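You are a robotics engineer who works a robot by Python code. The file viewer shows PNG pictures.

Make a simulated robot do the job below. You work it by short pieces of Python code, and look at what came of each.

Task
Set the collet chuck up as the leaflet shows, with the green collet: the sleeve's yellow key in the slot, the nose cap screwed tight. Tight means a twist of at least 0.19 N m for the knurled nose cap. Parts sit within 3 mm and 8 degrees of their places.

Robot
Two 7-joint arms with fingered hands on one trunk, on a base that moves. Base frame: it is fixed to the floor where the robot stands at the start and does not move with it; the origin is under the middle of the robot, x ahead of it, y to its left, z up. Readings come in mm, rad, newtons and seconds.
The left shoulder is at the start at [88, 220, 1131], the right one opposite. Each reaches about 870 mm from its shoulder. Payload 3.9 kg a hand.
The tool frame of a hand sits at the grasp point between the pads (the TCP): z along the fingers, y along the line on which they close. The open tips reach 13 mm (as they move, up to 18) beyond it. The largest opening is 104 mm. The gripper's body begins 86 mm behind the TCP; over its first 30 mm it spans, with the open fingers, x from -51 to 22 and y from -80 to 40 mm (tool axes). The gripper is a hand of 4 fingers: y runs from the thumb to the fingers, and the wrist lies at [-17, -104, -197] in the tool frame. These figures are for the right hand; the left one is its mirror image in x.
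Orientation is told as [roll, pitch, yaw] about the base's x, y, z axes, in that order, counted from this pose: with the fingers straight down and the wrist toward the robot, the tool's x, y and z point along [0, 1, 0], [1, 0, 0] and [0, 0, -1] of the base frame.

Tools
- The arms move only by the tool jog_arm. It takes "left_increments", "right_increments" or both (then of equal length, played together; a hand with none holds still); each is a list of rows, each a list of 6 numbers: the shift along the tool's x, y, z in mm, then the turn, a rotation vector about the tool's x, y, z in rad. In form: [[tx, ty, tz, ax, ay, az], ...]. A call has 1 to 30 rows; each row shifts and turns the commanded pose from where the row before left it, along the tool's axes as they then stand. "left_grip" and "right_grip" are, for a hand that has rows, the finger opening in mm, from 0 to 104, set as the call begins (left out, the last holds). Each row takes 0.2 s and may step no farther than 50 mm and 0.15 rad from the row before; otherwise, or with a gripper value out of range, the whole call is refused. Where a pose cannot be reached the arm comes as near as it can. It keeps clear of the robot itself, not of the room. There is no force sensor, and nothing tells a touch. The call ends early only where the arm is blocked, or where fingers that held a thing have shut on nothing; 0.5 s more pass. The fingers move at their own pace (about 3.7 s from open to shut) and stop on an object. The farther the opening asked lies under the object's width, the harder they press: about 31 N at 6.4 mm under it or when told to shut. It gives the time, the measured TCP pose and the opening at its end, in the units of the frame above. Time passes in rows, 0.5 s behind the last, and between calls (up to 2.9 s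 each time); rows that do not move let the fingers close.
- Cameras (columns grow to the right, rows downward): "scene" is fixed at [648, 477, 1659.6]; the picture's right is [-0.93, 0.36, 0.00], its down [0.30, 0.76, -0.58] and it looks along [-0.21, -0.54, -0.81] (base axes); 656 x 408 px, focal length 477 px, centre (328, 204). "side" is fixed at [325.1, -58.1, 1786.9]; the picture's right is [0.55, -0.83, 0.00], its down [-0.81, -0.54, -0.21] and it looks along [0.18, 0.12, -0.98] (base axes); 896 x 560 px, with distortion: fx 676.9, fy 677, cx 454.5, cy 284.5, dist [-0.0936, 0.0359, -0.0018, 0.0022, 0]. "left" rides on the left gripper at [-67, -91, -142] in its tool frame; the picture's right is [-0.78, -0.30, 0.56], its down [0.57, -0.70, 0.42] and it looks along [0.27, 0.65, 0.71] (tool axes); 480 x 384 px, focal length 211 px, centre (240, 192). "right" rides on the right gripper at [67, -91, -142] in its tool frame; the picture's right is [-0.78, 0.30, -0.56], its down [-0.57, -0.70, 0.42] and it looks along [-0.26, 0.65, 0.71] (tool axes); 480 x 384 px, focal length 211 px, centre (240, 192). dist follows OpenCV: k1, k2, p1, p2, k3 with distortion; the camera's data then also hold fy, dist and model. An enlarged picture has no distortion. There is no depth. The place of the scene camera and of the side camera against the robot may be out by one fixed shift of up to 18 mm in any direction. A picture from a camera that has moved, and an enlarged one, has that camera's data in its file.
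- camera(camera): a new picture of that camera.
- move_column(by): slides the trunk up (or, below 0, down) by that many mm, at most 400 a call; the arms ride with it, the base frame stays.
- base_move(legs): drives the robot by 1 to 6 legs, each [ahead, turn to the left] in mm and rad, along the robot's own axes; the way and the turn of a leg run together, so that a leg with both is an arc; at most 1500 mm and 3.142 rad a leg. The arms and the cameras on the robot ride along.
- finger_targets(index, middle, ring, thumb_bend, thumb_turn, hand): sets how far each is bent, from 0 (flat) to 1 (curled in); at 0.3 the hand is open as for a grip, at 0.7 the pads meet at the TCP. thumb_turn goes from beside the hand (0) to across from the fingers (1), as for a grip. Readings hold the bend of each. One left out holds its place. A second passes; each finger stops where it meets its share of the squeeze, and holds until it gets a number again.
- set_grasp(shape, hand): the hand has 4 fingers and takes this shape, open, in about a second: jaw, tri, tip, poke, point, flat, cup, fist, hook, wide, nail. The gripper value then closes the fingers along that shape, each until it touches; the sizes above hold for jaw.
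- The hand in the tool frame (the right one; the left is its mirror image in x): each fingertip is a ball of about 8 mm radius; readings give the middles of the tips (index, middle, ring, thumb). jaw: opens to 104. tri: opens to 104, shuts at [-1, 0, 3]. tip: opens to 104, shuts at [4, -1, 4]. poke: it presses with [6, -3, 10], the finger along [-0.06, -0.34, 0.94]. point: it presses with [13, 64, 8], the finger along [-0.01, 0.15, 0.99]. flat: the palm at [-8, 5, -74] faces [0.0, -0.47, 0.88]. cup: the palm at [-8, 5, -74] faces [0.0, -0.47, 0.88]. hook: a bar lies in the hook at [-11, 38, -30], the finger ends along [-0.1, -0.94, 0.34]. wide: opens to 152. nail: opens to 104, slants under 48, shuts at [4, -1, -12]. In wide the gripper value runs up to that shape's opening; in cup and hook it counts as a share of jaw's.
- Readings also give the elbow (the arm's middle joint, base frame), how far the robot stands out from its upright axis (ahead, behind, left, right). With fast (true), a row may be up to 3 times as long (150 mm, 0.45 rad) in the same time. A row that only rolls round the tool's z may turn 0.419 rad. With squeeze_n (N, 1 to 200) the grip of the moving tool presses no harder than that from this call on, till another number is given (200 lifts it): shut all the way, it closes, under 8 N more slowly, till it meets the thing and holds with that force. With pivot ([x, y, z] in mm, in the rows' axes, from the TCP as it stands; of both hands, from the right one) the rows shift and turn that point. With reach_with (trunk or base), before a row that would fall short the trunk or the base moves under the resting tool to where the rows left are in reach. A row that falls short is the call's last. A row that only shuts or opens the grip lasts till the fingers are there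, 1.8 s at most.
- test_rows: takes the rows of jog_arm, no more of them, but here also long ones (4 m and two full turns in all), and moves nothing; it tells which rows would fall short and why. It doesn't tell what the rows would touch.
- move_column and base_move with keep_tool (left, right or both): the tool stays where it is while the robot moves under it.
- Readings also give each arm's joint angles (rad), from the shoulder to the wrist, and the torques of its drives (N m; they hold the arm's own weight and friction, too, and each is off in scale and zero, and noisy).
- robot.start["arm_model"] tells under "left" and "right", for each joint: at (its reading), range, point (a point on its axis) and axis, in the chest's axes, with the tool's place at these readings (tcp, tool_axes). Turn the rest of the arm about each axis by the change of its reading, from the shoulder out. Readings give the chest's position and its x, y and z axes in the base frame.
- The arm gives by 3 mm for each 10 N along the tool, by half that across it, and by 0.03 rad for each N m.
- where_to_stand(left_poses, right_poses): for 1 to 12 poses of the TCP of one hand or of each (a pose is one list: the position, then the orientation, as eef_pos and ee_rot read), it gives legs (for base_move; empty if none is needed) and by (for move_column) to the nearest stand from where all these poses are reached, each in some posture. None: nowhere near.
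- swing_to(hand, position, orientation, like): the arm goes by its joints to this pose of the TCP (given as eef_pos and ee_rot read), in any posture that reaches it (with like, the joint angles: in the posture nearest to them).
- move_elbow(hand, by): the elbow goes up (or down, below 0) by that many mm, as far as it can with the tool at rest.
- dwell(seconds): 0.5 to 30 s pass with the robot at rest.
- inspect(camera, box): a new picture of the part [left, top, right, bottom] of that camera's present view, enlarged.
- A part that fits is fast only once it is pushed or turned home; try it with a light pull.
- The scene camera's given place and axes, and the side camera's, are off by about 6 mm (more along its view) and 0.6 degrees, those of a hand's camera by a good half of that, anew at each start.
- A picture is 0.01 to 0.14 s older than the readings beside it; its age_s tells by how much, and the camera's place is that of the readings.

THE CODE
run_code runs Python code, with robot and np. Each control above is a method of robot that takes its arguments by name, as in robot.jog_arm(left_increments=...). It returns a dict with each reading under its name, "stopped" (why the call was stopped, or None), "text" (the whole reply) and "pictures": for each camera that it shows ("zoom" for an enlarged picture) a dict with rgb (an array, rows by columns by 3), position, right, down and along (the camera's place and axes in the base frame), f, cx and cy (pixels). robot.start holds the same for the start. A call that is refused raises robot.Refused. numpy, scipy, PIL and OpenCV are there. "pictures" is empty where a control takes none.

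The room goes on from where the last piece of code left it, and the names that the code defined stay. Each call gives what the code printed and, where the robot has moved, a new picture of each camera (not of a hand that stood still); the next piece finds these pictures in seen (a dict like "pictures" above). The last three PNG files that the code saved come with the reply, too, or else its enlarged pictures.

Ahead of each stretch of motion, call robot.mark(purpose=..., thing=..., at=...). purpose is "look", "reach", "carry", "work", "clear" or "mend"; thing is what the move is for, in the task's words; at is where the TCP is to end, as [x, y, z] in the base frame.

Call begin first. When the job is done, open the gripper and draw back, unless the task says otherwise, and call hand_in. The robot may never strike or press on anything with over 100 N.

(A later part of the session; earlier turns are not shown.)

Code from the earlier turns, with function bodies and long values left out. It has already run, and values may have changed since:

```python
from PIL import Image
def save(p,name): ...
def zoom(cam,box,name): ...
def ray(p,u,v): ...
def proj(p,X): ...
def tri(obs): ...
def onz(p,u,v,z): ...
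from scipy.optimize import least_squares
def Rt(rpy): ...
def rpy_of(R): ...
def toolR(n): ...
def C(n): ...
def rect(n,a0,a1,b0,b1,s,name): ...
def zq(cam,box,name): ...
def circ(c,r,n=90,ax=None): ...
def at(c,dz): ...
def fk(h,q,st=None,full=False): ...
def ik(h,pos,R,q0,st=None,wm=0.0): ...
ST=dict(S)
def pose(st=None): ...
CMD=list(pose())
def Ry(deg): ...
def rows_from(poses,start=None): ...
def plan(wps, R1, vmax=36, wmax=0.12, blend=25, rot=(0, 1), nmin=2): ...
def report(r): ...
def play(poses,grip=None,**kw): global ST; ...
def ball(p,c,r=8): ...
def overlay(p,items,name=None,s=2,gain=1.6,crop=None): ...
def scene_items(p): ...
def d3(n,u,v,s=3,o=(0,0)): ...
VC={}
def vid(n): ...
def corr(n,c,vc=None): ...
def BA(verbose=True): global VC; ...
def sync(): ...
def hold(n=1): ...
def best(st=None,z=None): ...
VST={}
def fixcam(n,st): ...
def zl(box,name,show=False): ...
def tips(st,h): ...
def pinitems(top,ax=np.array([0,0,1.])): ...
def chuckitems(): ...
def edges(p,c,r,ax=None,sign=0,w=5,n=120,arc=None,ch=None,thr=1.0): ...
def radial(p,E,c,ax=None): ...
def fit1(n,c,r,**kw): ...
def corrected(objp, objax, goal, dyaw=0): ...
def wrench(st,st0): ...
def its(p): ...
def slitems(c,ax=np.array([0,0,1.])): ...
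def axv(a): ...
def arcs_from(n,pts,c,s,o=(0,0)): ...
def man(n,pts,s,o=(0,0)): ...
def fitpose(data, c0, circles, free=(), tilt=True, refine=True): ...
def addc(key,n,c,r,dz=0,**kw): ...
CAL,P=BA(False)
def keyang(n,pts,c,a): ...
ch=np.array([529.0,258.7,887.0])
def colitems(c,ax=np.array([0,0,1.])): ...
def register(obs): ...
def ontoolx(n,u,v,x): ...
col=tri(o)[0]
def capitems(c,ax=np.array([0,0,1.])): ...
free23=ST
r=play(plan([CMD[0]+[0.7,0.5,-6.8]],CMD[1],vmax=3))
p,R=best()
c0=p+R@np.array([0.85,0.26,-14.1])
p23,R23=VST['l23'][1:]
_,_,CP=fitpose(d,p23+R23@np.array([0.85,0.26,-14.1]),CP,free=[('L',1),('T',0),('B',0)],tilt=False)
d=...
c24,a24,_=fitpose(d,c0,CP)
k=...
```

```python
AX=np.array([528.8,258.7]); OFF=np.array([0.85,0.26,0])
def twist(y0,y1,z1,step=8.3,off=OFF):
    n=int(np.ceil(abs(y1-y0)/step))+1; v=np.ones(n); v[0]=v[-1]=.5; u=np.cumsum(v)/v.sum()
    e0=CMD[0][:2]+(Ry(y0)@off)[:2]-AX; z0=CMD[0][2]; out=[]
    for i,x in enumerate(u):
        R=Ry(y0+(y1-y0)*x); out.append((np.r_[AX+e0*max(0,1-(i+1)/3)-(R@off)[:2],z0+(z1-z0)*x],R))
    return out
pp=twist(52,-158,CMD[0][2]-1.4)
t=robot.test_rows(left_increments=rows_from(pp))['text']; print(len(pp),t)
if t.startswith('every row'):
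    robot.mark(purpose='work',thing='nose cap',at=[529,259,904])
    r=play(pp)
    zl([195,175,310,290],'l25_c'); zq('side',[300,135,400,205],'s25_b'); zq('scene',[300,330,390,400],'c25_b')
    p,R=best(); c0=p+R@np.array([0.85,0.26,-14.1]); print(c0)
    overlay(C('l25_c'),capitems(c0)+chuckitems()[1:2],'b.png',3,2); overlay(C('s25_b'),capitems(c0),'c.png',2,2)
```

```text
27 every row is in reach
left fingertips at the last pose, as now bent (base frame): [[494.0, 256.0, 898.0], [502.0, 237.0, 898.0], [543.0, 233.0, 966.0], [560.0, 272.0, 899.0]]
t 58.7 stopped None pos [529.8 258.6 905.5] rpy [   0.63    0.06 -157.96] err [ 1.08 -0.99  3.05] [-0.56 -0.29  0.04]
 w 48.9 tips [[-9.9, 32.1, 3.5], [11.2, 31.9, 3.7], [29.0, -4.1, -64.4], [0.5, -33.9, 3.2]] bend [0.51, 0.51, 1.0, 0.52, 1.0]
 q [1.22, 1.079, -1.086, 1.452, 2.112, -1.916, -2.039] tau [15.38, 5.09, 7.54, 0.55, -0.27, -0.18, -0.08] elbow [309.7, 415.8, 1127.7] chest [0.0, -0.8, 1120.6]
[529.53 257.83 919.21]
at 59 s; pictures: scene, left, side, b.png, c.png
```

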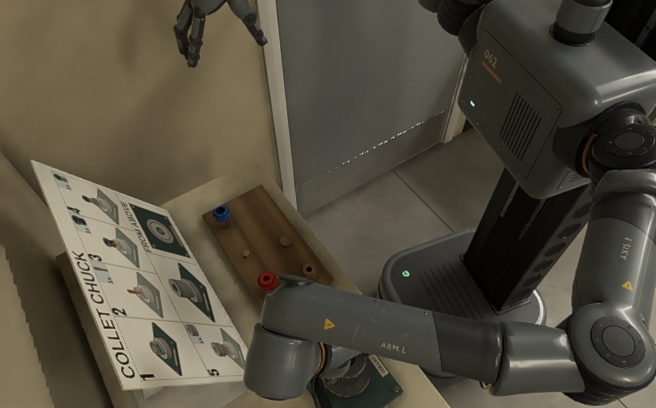

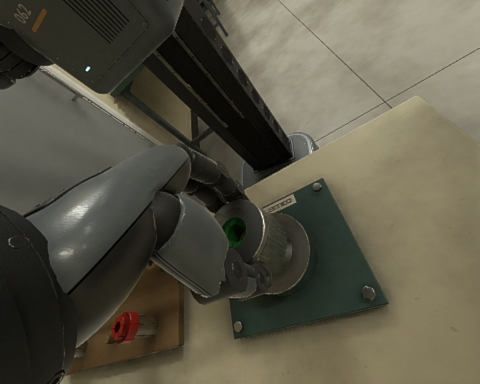

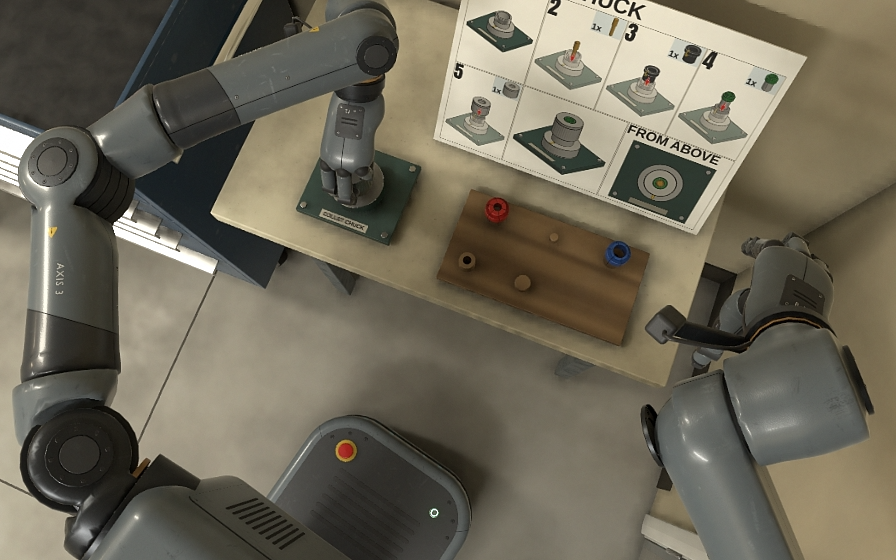

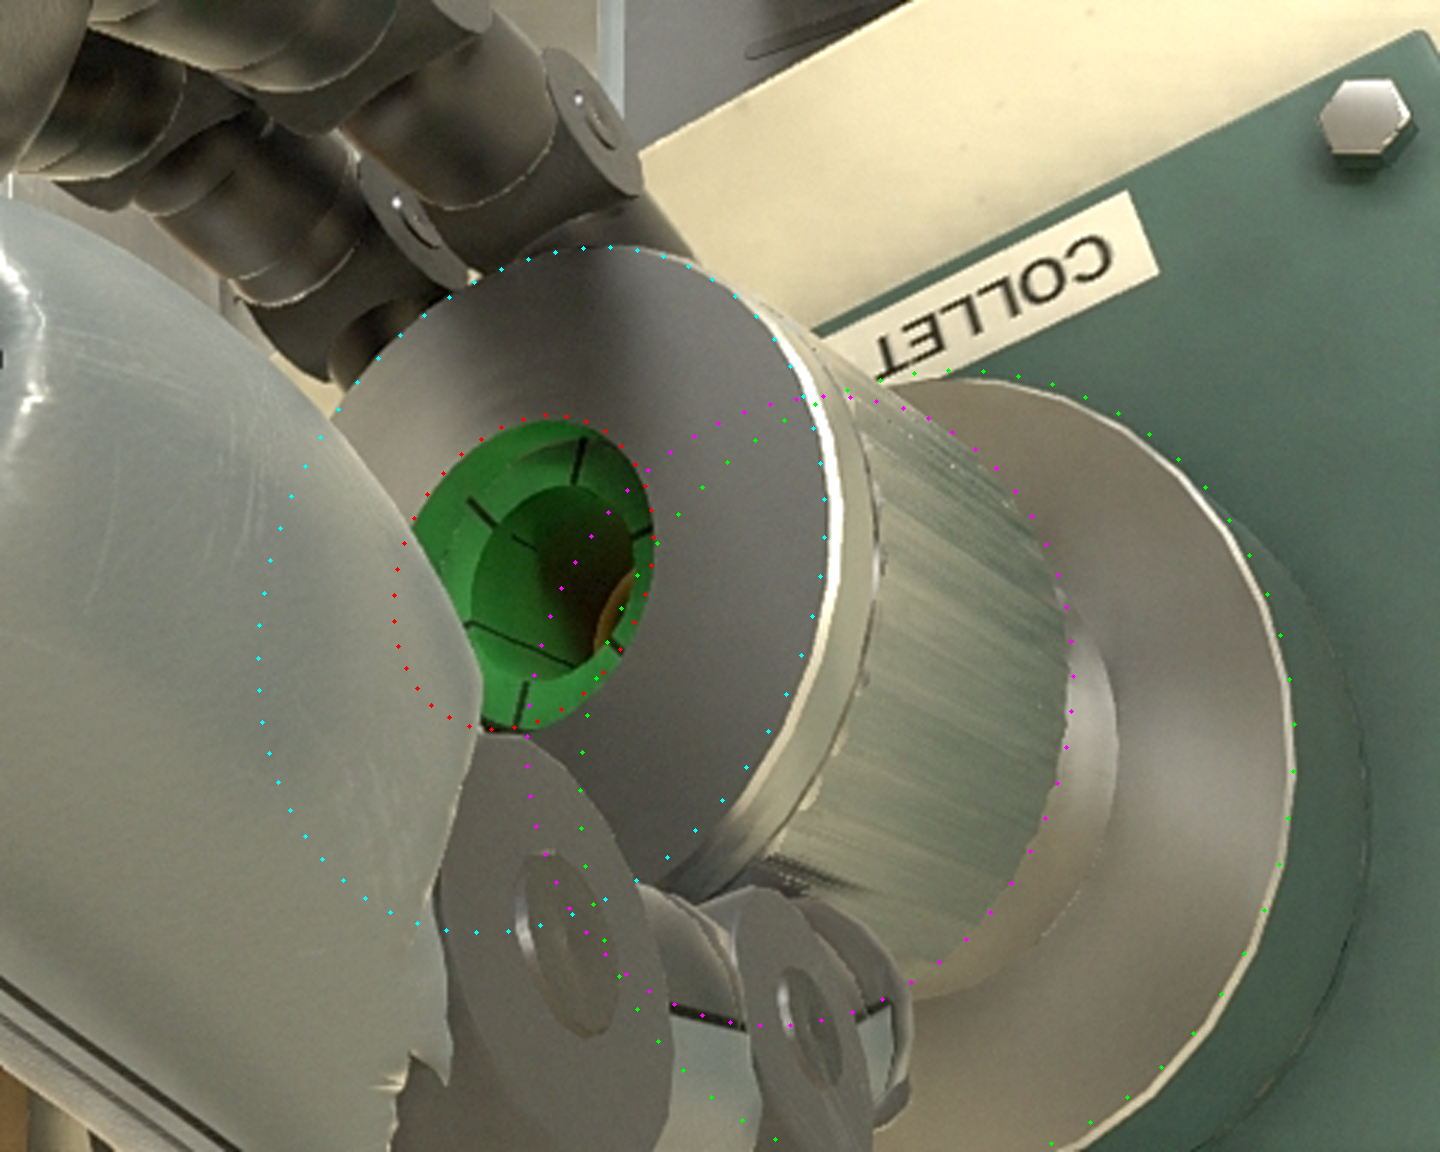

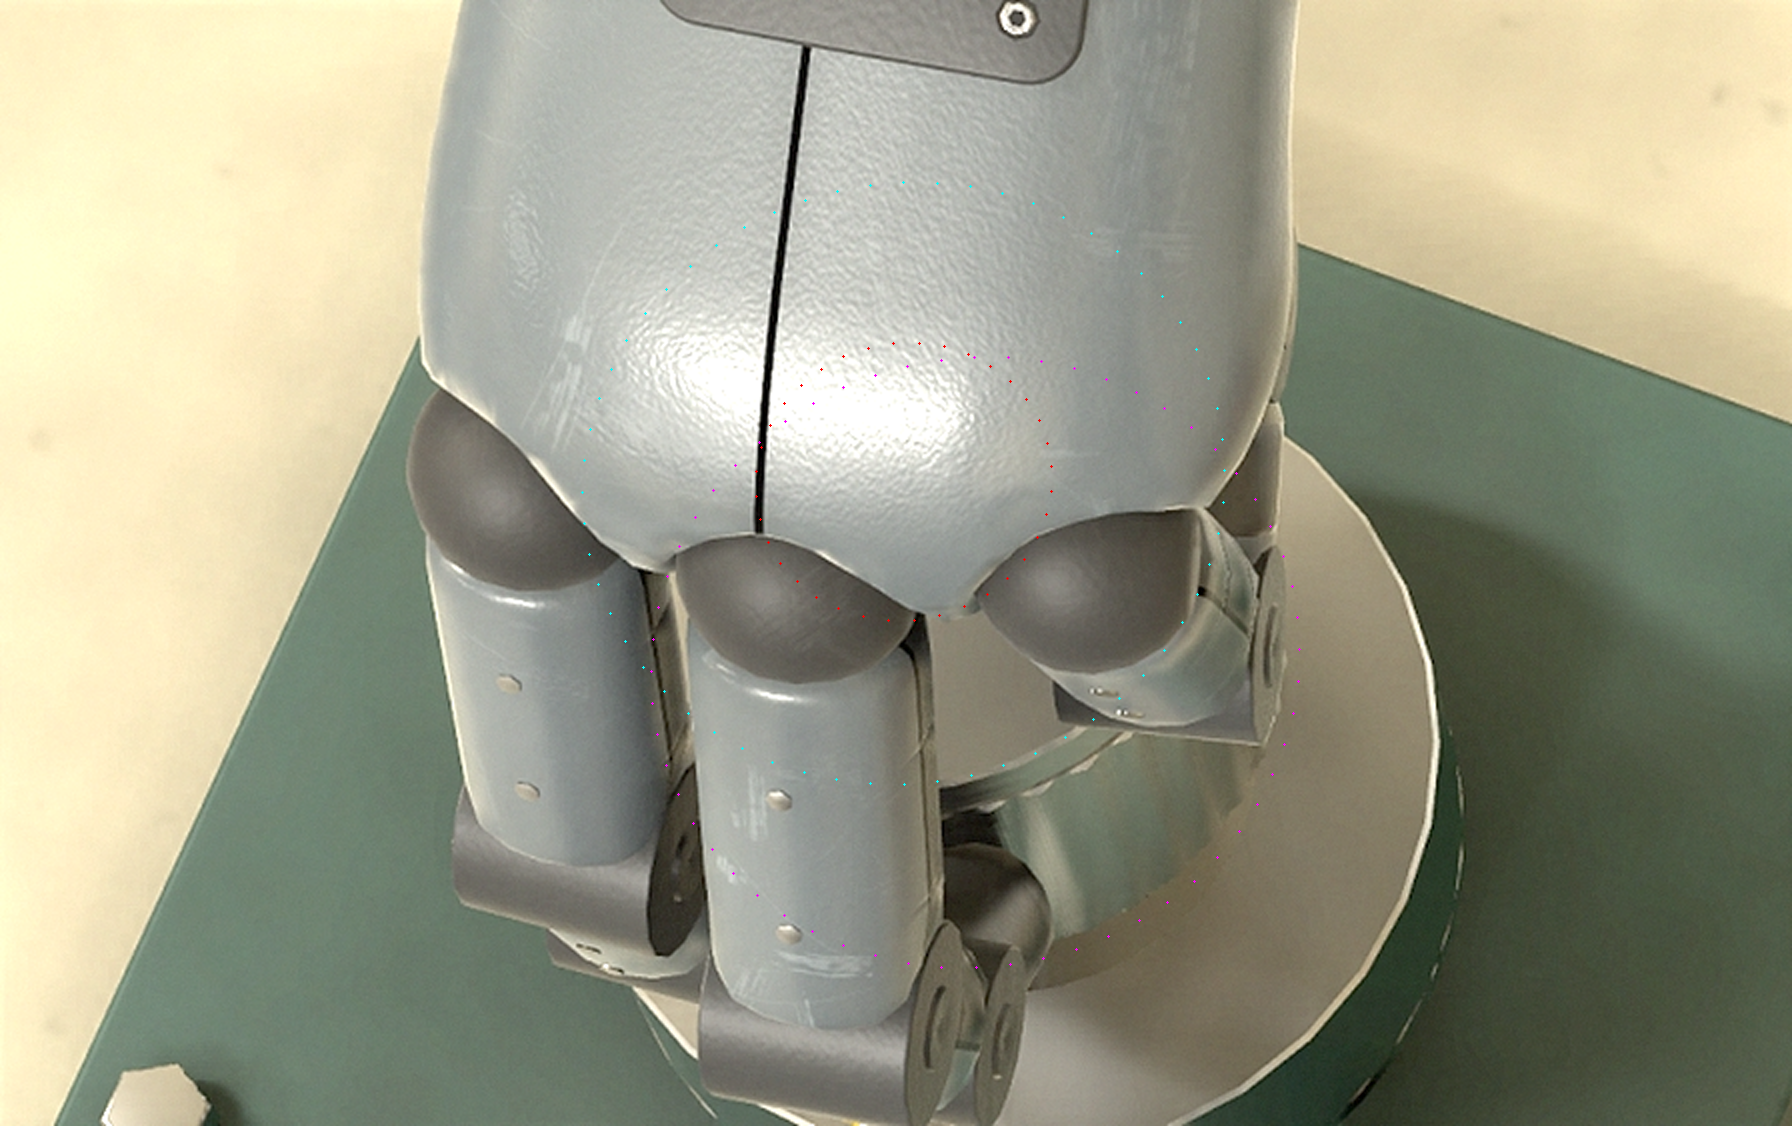

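```python
zl([215,208,260,255],'l25_d'); zl([215,170,400,345],'l25_b')
overlay(C('l25_d'),[circ(c0,12.7,60),circ(col,8,40)],'a.png',3,3); overlay(C('l25_b'),chuckitems(),'b.png',3,1.8)
```

```text
at 59 s; pictures: a.png, b.png
```

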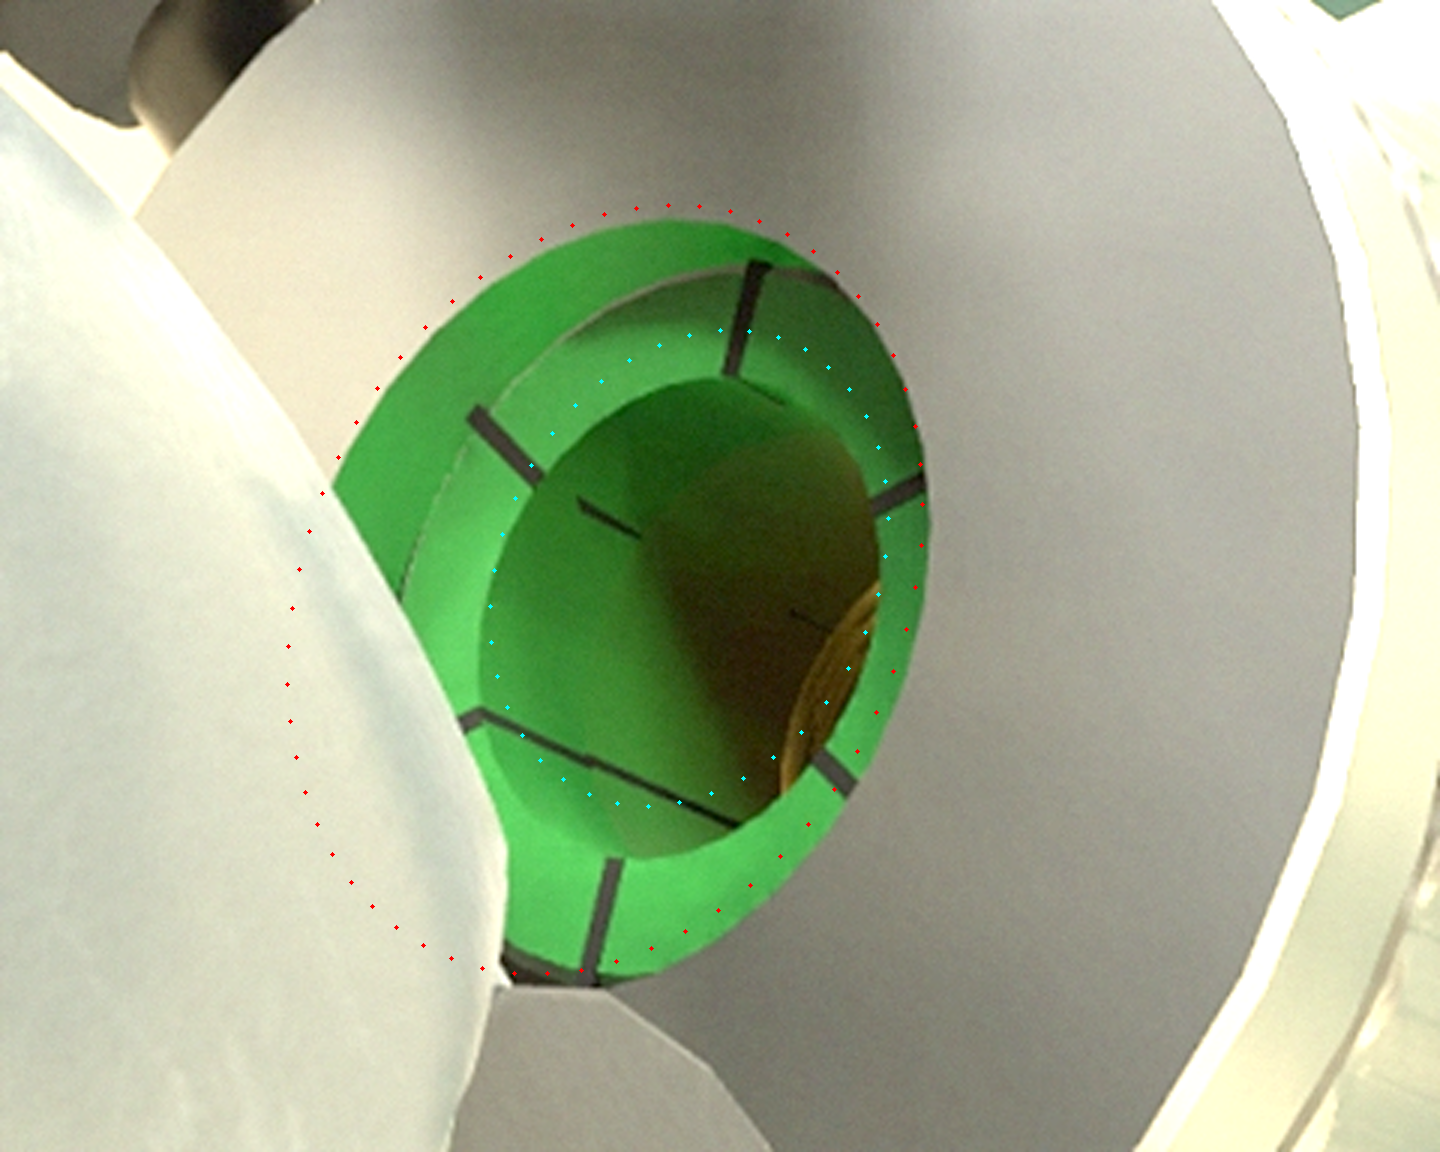

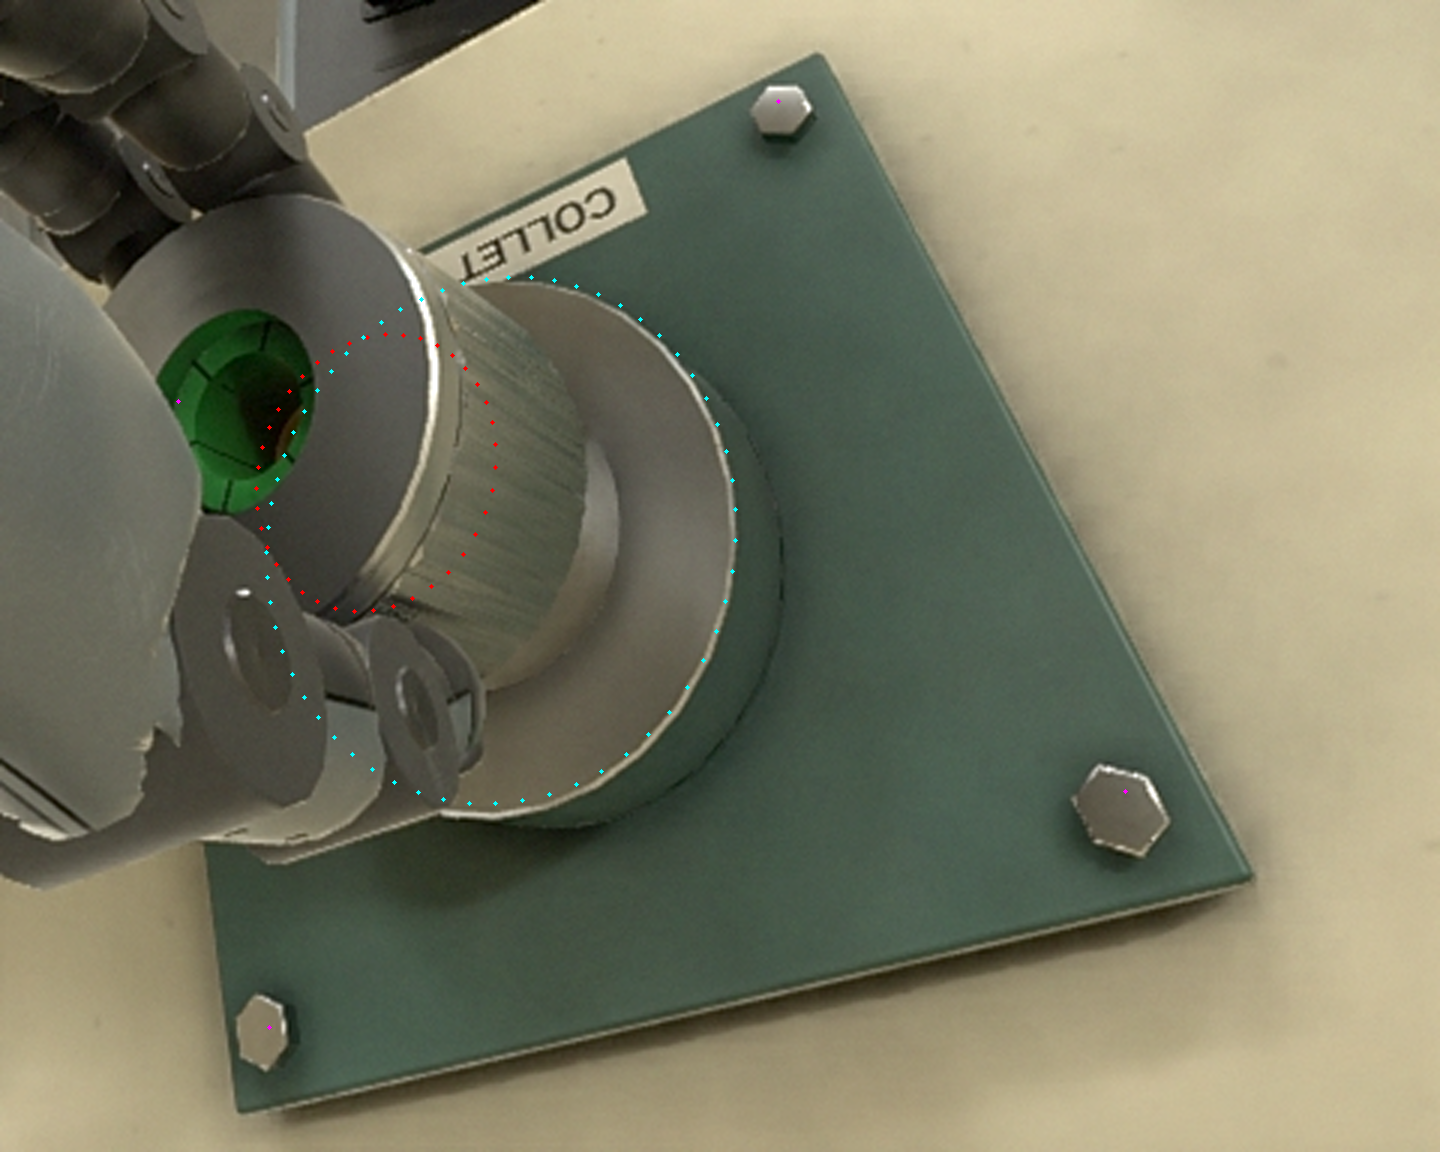

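```python
def register(obs,sp=1.5,sr=0.003):
    v=vid(obs[0][0])
    def res(e): return np.concatenate([(proj(corr(n,CAL,{v:e}),P[k])-[u,w])/0.4 for n,u,w,k in obs]+[e[:3]/sp,e[3:]/sr])
    s=least_squares(res,np.zeros(6),x_scale='jac'); VC[v]=s.x; print(v,s.x[:3],np.degrees(s.x[3:]),s.fun[:-6]*.4)
register([d3('l25_b',780,109)+('bolt_nl',),d3('l25_b',1119,809)+('bolt_fl',),d3('l25_b',260,1031)+('bolt_fr',)])
CP['A'][0]=12.65
d=[('l25_d','A',man('',[(333,492),(480,287),(675,219),(830,278),(929,520),(850,785),(620,982)],3)),('l25_c','T',man('',[(828,520),(816,420),(770,332),(808,650),(772,742)],3)),('l25_c','B',man('',[(1068,680),(1043,552),(1052,790),(997,895),(938,962)],3))]
c25,a25,_=fitpose(d,c0,CP)
for n,cc_ in [('l24_d',c24),('l25_d',c25)]:
    o,dd=ray(C(n),*proj(C(n),cc_)); t=((ch[:2]-o[:2])@dd[:2])/(dd[:2]@dd[:2]); print(n,'cap centre nearest the axis',o+t*dd)
    fit1(n,o+t*dd,12.65,w=4,sign=1)
fit1('l25_d',onz(C('l25_d'),226,206,915.8),8,w=5)
print(VST['l24'][1]+VC['l24'][:3],VST['l25'][1]+VC['l25'][:3])
```

```text
l25 [-1.2   0.48 -0.48] [0.07 0.05 0.59] [-0.08  0.02 -0.06 -0.4   0.17  0.47]
c [528.19 257.51 917.34] tilt deg [0.43 1.28] {'A': [12.65, 0.0], 'L': [12.7, 5.11], 'T': [27.75, 0.0], 'B': [29.41, 41.0]}
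[('l25_d', 'A', 73, 0.01), ('l25_c', 'T', 24, -0.02), ('l25_c', 'B', 23, -0.01)]
l24_d cap centre nearest the axis [529.24 258.7  920.52]
l24_d [529.07 258.75 920.52] 12.76 89 0.023
l25_d cap centre nearest the axis [528.9  258.76 919.  ]
l25_d [529.11 258.63 919.  ] 12.77 79 0.021
l25_d [528.9  259.45 915.8 ] 8.01 111 0.027
[529.71 258.06 906.83] [528.25 259.17 904.61]
at 59 s; pictures: none, as the robot has not moved
```

```python
def windback(y0,y1,z,off=OFF,step=16):
    pe=np.r_[AX-(Ry(y1)@off)[:2],z]; pm=np.r_[AX,z]; out=hold(1)+[(pm,Ry(y0+7))]
    n=int(np.ceil((y1-y0-14)/step))
    out+=[(pm,Ry(y0+7+(y1-y0-14)*(i+1)/n)) for i in range(n)]+[(pe,Ry(y1))]
    return out
_rf=rows_from
def rows_from(poses,start=None): return [[0.0 if abs(x)<1e-9 else x for x in row] for row in _rf(poses,start)]
AX=np.array([528.9,258.7])
pp=windback(-158,58,CMD[0][2]+0.8)
r=play(pp,grip=70)
zl([195,175,310,290],'l26_c'); p,R=best(); c26,_=fit1('l26_c',np.r_[AX,919],12.7,w=9,sign=1); print(R.T@(c26-p))
overlay(C('l26_c'),capitems(c26)+chuckitems()[1:2],'b.png',2,2)
```

```text
t 63.1 stopped None pos [528.9 255.9 901.8] rpy [-0.4   0.06 58.38] err [-0.58 -2.13 -1.45] [-0.26 -0.31  0.38]
 w 70.0 tips [[-10.6, 43.2, 3.9], [10.9, 43.1, 4.4], [30.4, -7.2, -53.6], [0.6, -43.9, 3.2]] bend [0.43, 0.43, 0.95, 0.43, 0.99]
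 q [1.084, 1.304, -1.208, 2.243, 0.922, -1.784, 2.183] tau [13.86, 5.53, 10.03, 0.3, -1.45, -0.27, -0.03] elbow [250.9, 462.6, 1126.7] chest [1.4, 0.0, 1121.4]
l26_c [529.4  257.47 919.  ] 12.73 84 0.015
[  0.46   0.88 -16.47]
at 63 s; pictures: scene, left, side, b.png
```

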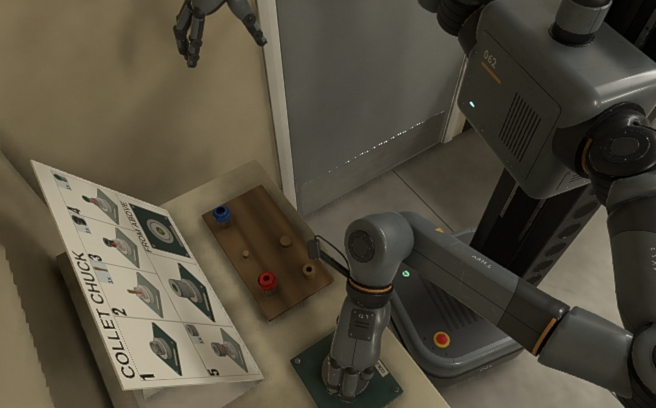

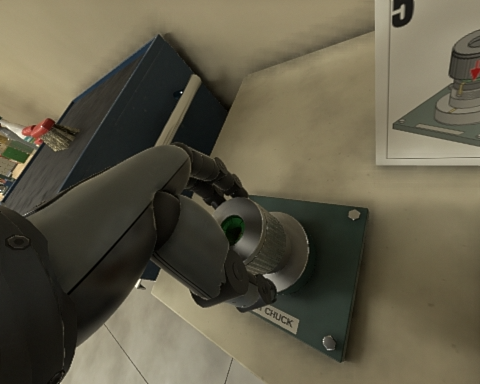

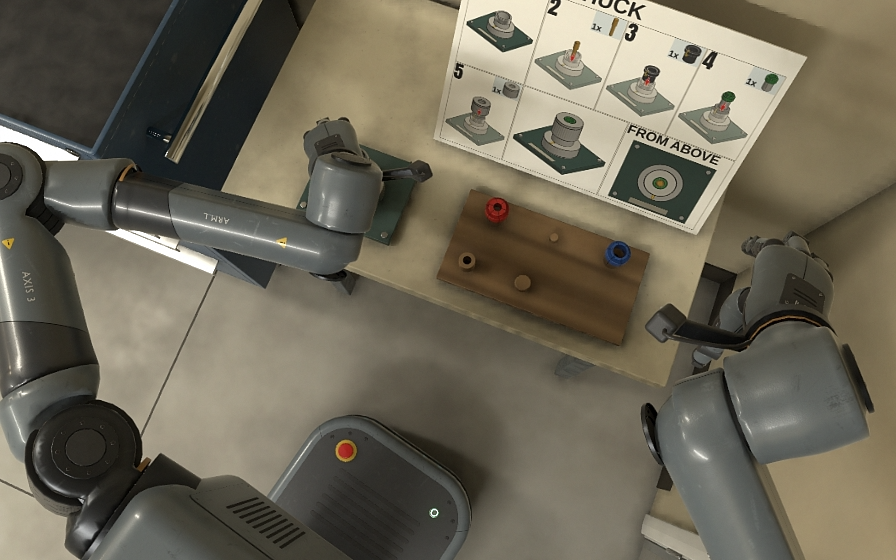

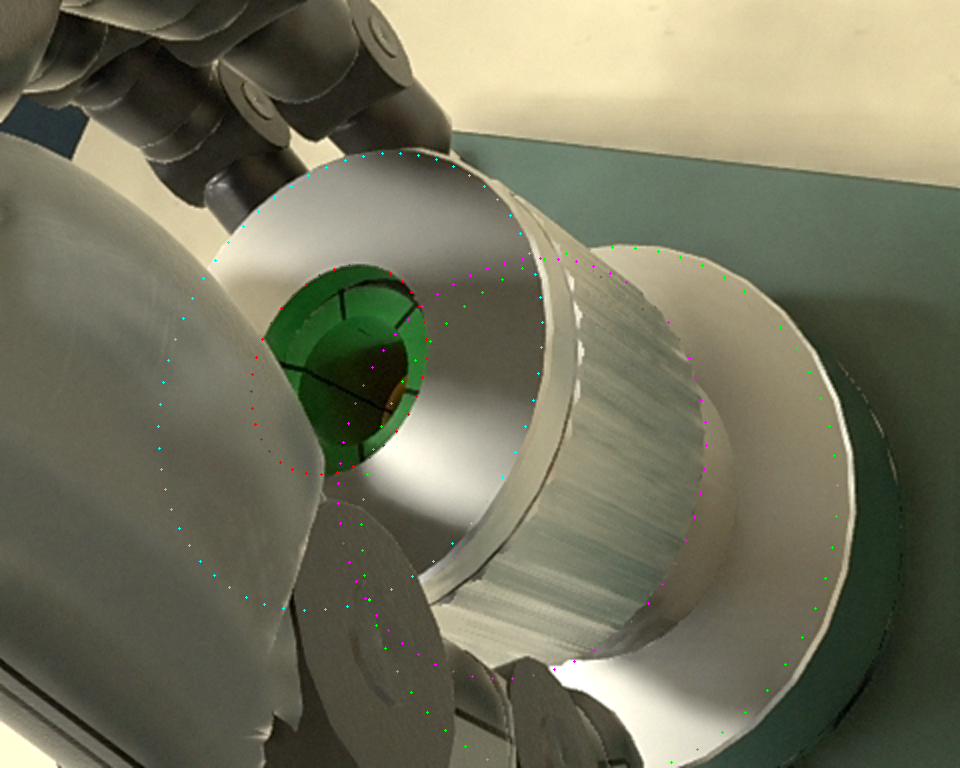

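```python
pp=hold(1)+twist(58,-48,CMD[0][2]-1.8)
r=play(pp,grip=44,squeeze_n=14)
def capcheck(k,z):
    zl([195,175,310,290],f'l{k}_c'); zq('side',[300,135,400,205],f's{k}_b')
    overlay(C(f'l{k}_c'),[],'b.png',2,2); overlay(C(f's{k}_b'),capitems(np.r_[AX,z])[:1],'c.png',2,2,[200,40,760,540])
def capz(n,z,w=6):
    c,_=fit1(n,np.r_[AX,z],12.7,w=w,sign=1,ch=[1,-.5,.5]); o,dd=ray(C(n),*proj(C(n),c)); t=((AX-o[:2])@dd[:2])/(dd[:2]@dd[:2]); print('cap top',o+t*dd)
capcheck(27,918); capz('s27_b',918); fit1('s27_b',col,8,w=6,sign=1)
```

```text
t 66.9 stopped None pos [527.6 258.  902.5] rpy [ -0.23  -0.34 -47.78] err [-0.49 -0.32  1.05] [-0.41 -0.06  0.21]
 w 49.7 tips [[-10.3, 31.8, 4.1], [11.8, 32.6, 4.2], [29.4, -3.8, -64.2], [-0.2, -34.6, 3.9]] bend [0.51, 0.51, 1.0, 0.52, 1.0]
 q [1.098, 1.693, -1.223, 2.157, 1.78, -0.67, -0.183] tau [12.55, 4.55, 10.35, 0.49, -0.25, 0.92, 0.04] elbow [160.1, 493.0, 1189.4] chest [-0.0, 0.4, 1120.4]
s27_b [529.57 258.96 918.  ] 12.73 87 0.02
cap top [529.28 258.45 919.32]
s27_b [528.67 258.69 915.79] 8.01 116 0.03
at 67 s; pictures: scene, left, side, b.png, c.png
```

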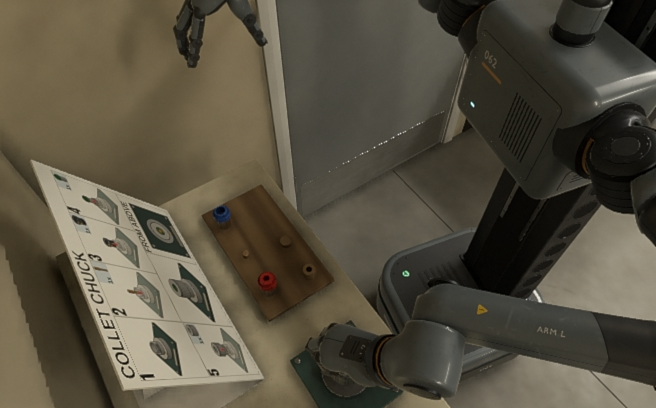

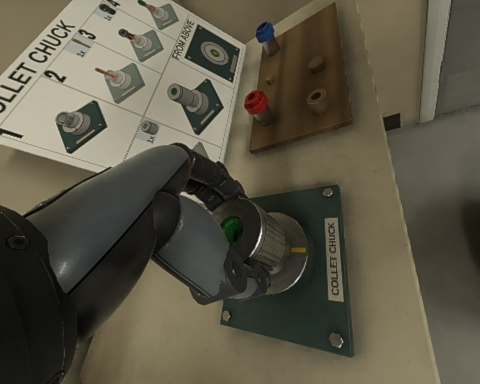

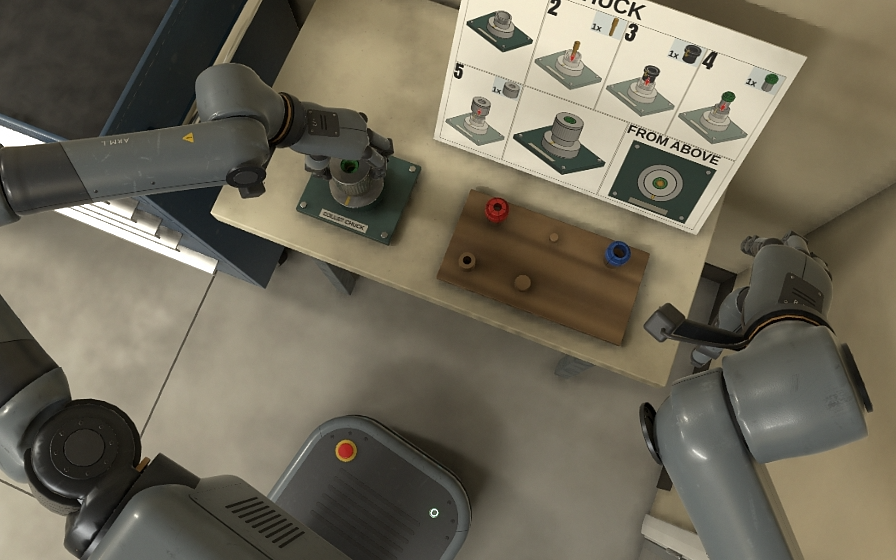

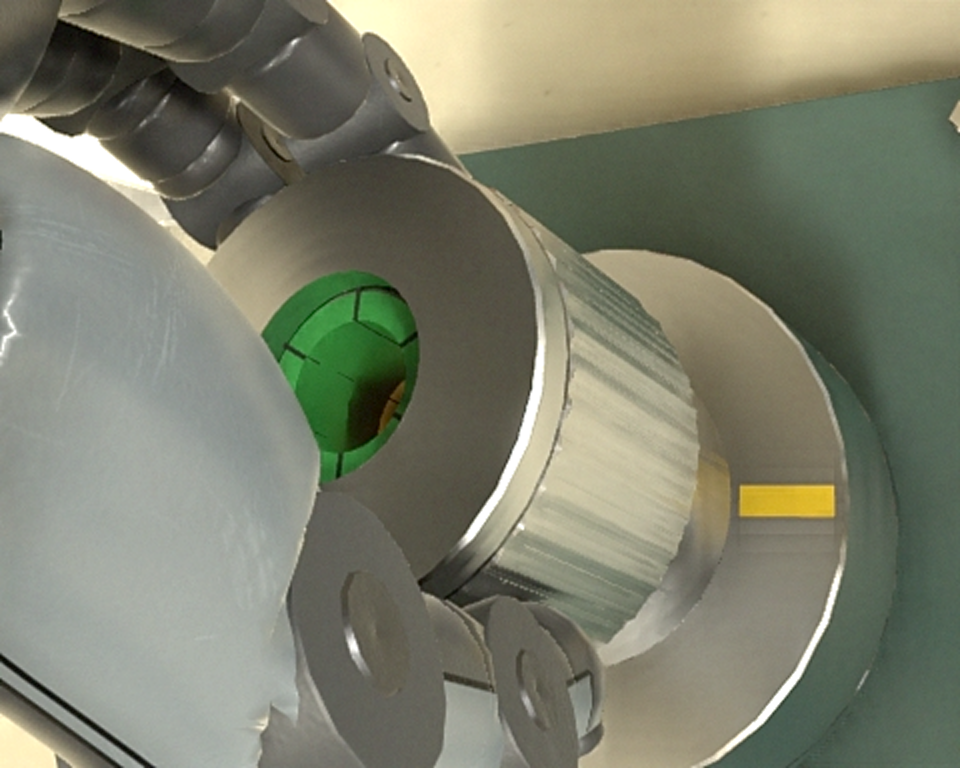

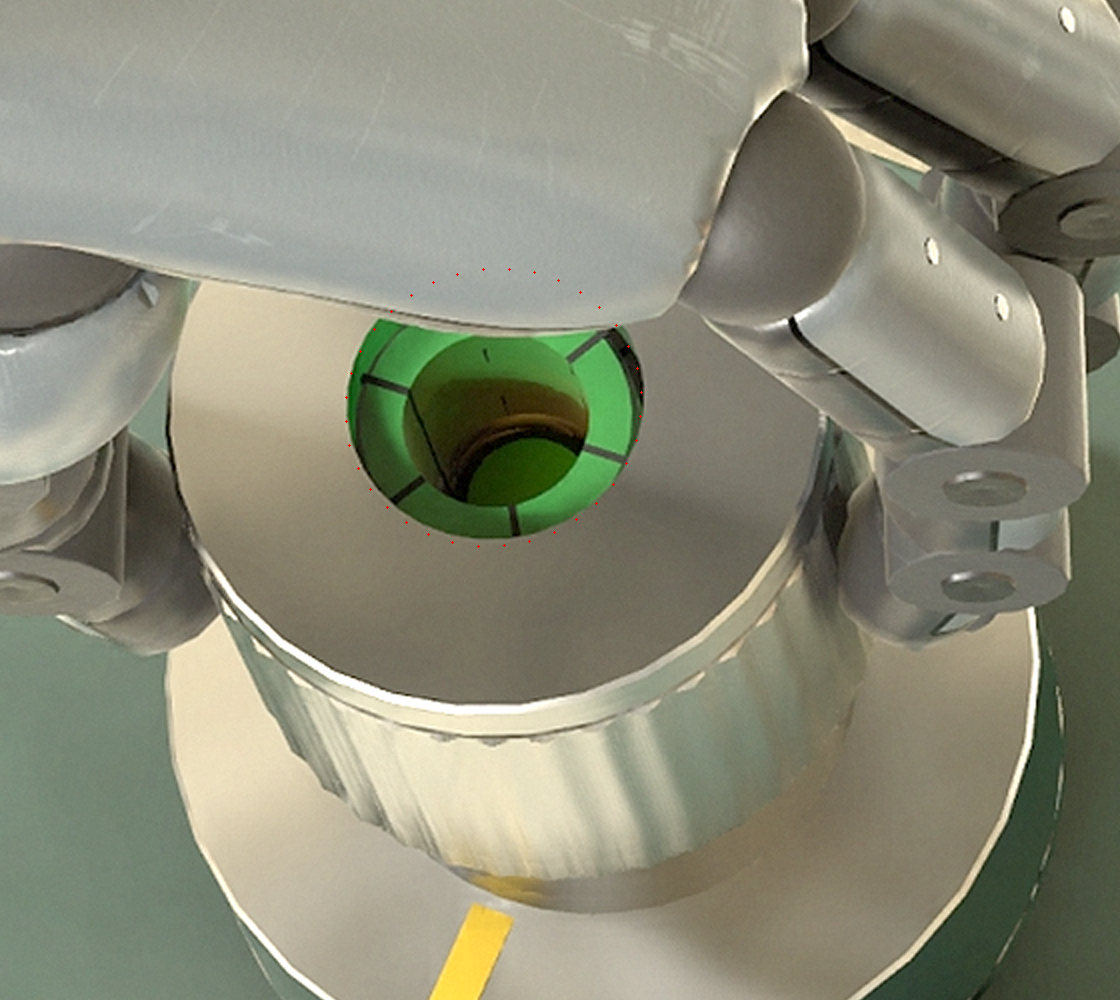

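```python
zl([235,195,290,270],'l27_k')
pp=twist(-48,-160,CMD[0][2]-1.1)
t=robot.test_rows(left_increments=rows_from(pp))['text']; print(len(pp),t)
if t.startswith('every row'):
    r=play(pp)
    zl([235,195,290,270],'l28_k'); zl([215,208,260,255],'l28_d'); zl([215,170,400,345],'l28_b'); zq('side',[300,135,400,205],'s28_b')
    Image.fromarray(np.hstack([overlay(C(n),[],None,3,2,[110,0,380,384]) for n in ['l27_k','l28_k']])).save('c.png')
    overlay(C('l28_d'),[],'a.png',3,3); overlay(C('l28_b'),chuckitems(),'b.png',3,1.8)
```

```text
15 every row is in reach
left fingertips at the last pose, as now bent (base frame): [[494.0, 257.0, 896.0], [501.0, 237.0, 896.0], [542.0, 232.0, 964.0], [560.0, 270.0, 897.0]]
t 70.1 stopped None pos [527.7 258.4 902. ] rpy [   0.34   -0.06 -159.68] err [-1.15 -1.19  1.65] [-0.34 -0.06  0.32]
 w 49.1 tips [[-10.3, 31.8, 4.1], [11.2, 32.6, 3.1], [29.4, -3.8, -64.2], [-0.2, -35.7, 2.8]] bend [0.51, 0.52, 1.0, 0.51, 0.99]
 q [1.246, 1.077, -1.133, 1.449, 2.122, -1.909, -2.07] tau [17.05, 4.94, 8.48, 1.19, 0.56, -0.25, -0.05] elbow [305.9, 411.0, 1131.2] chest [1.3, 0.1, 1121.5]
at 70 s; pictures: scene, left, side, c.png, a.png, b.png
```

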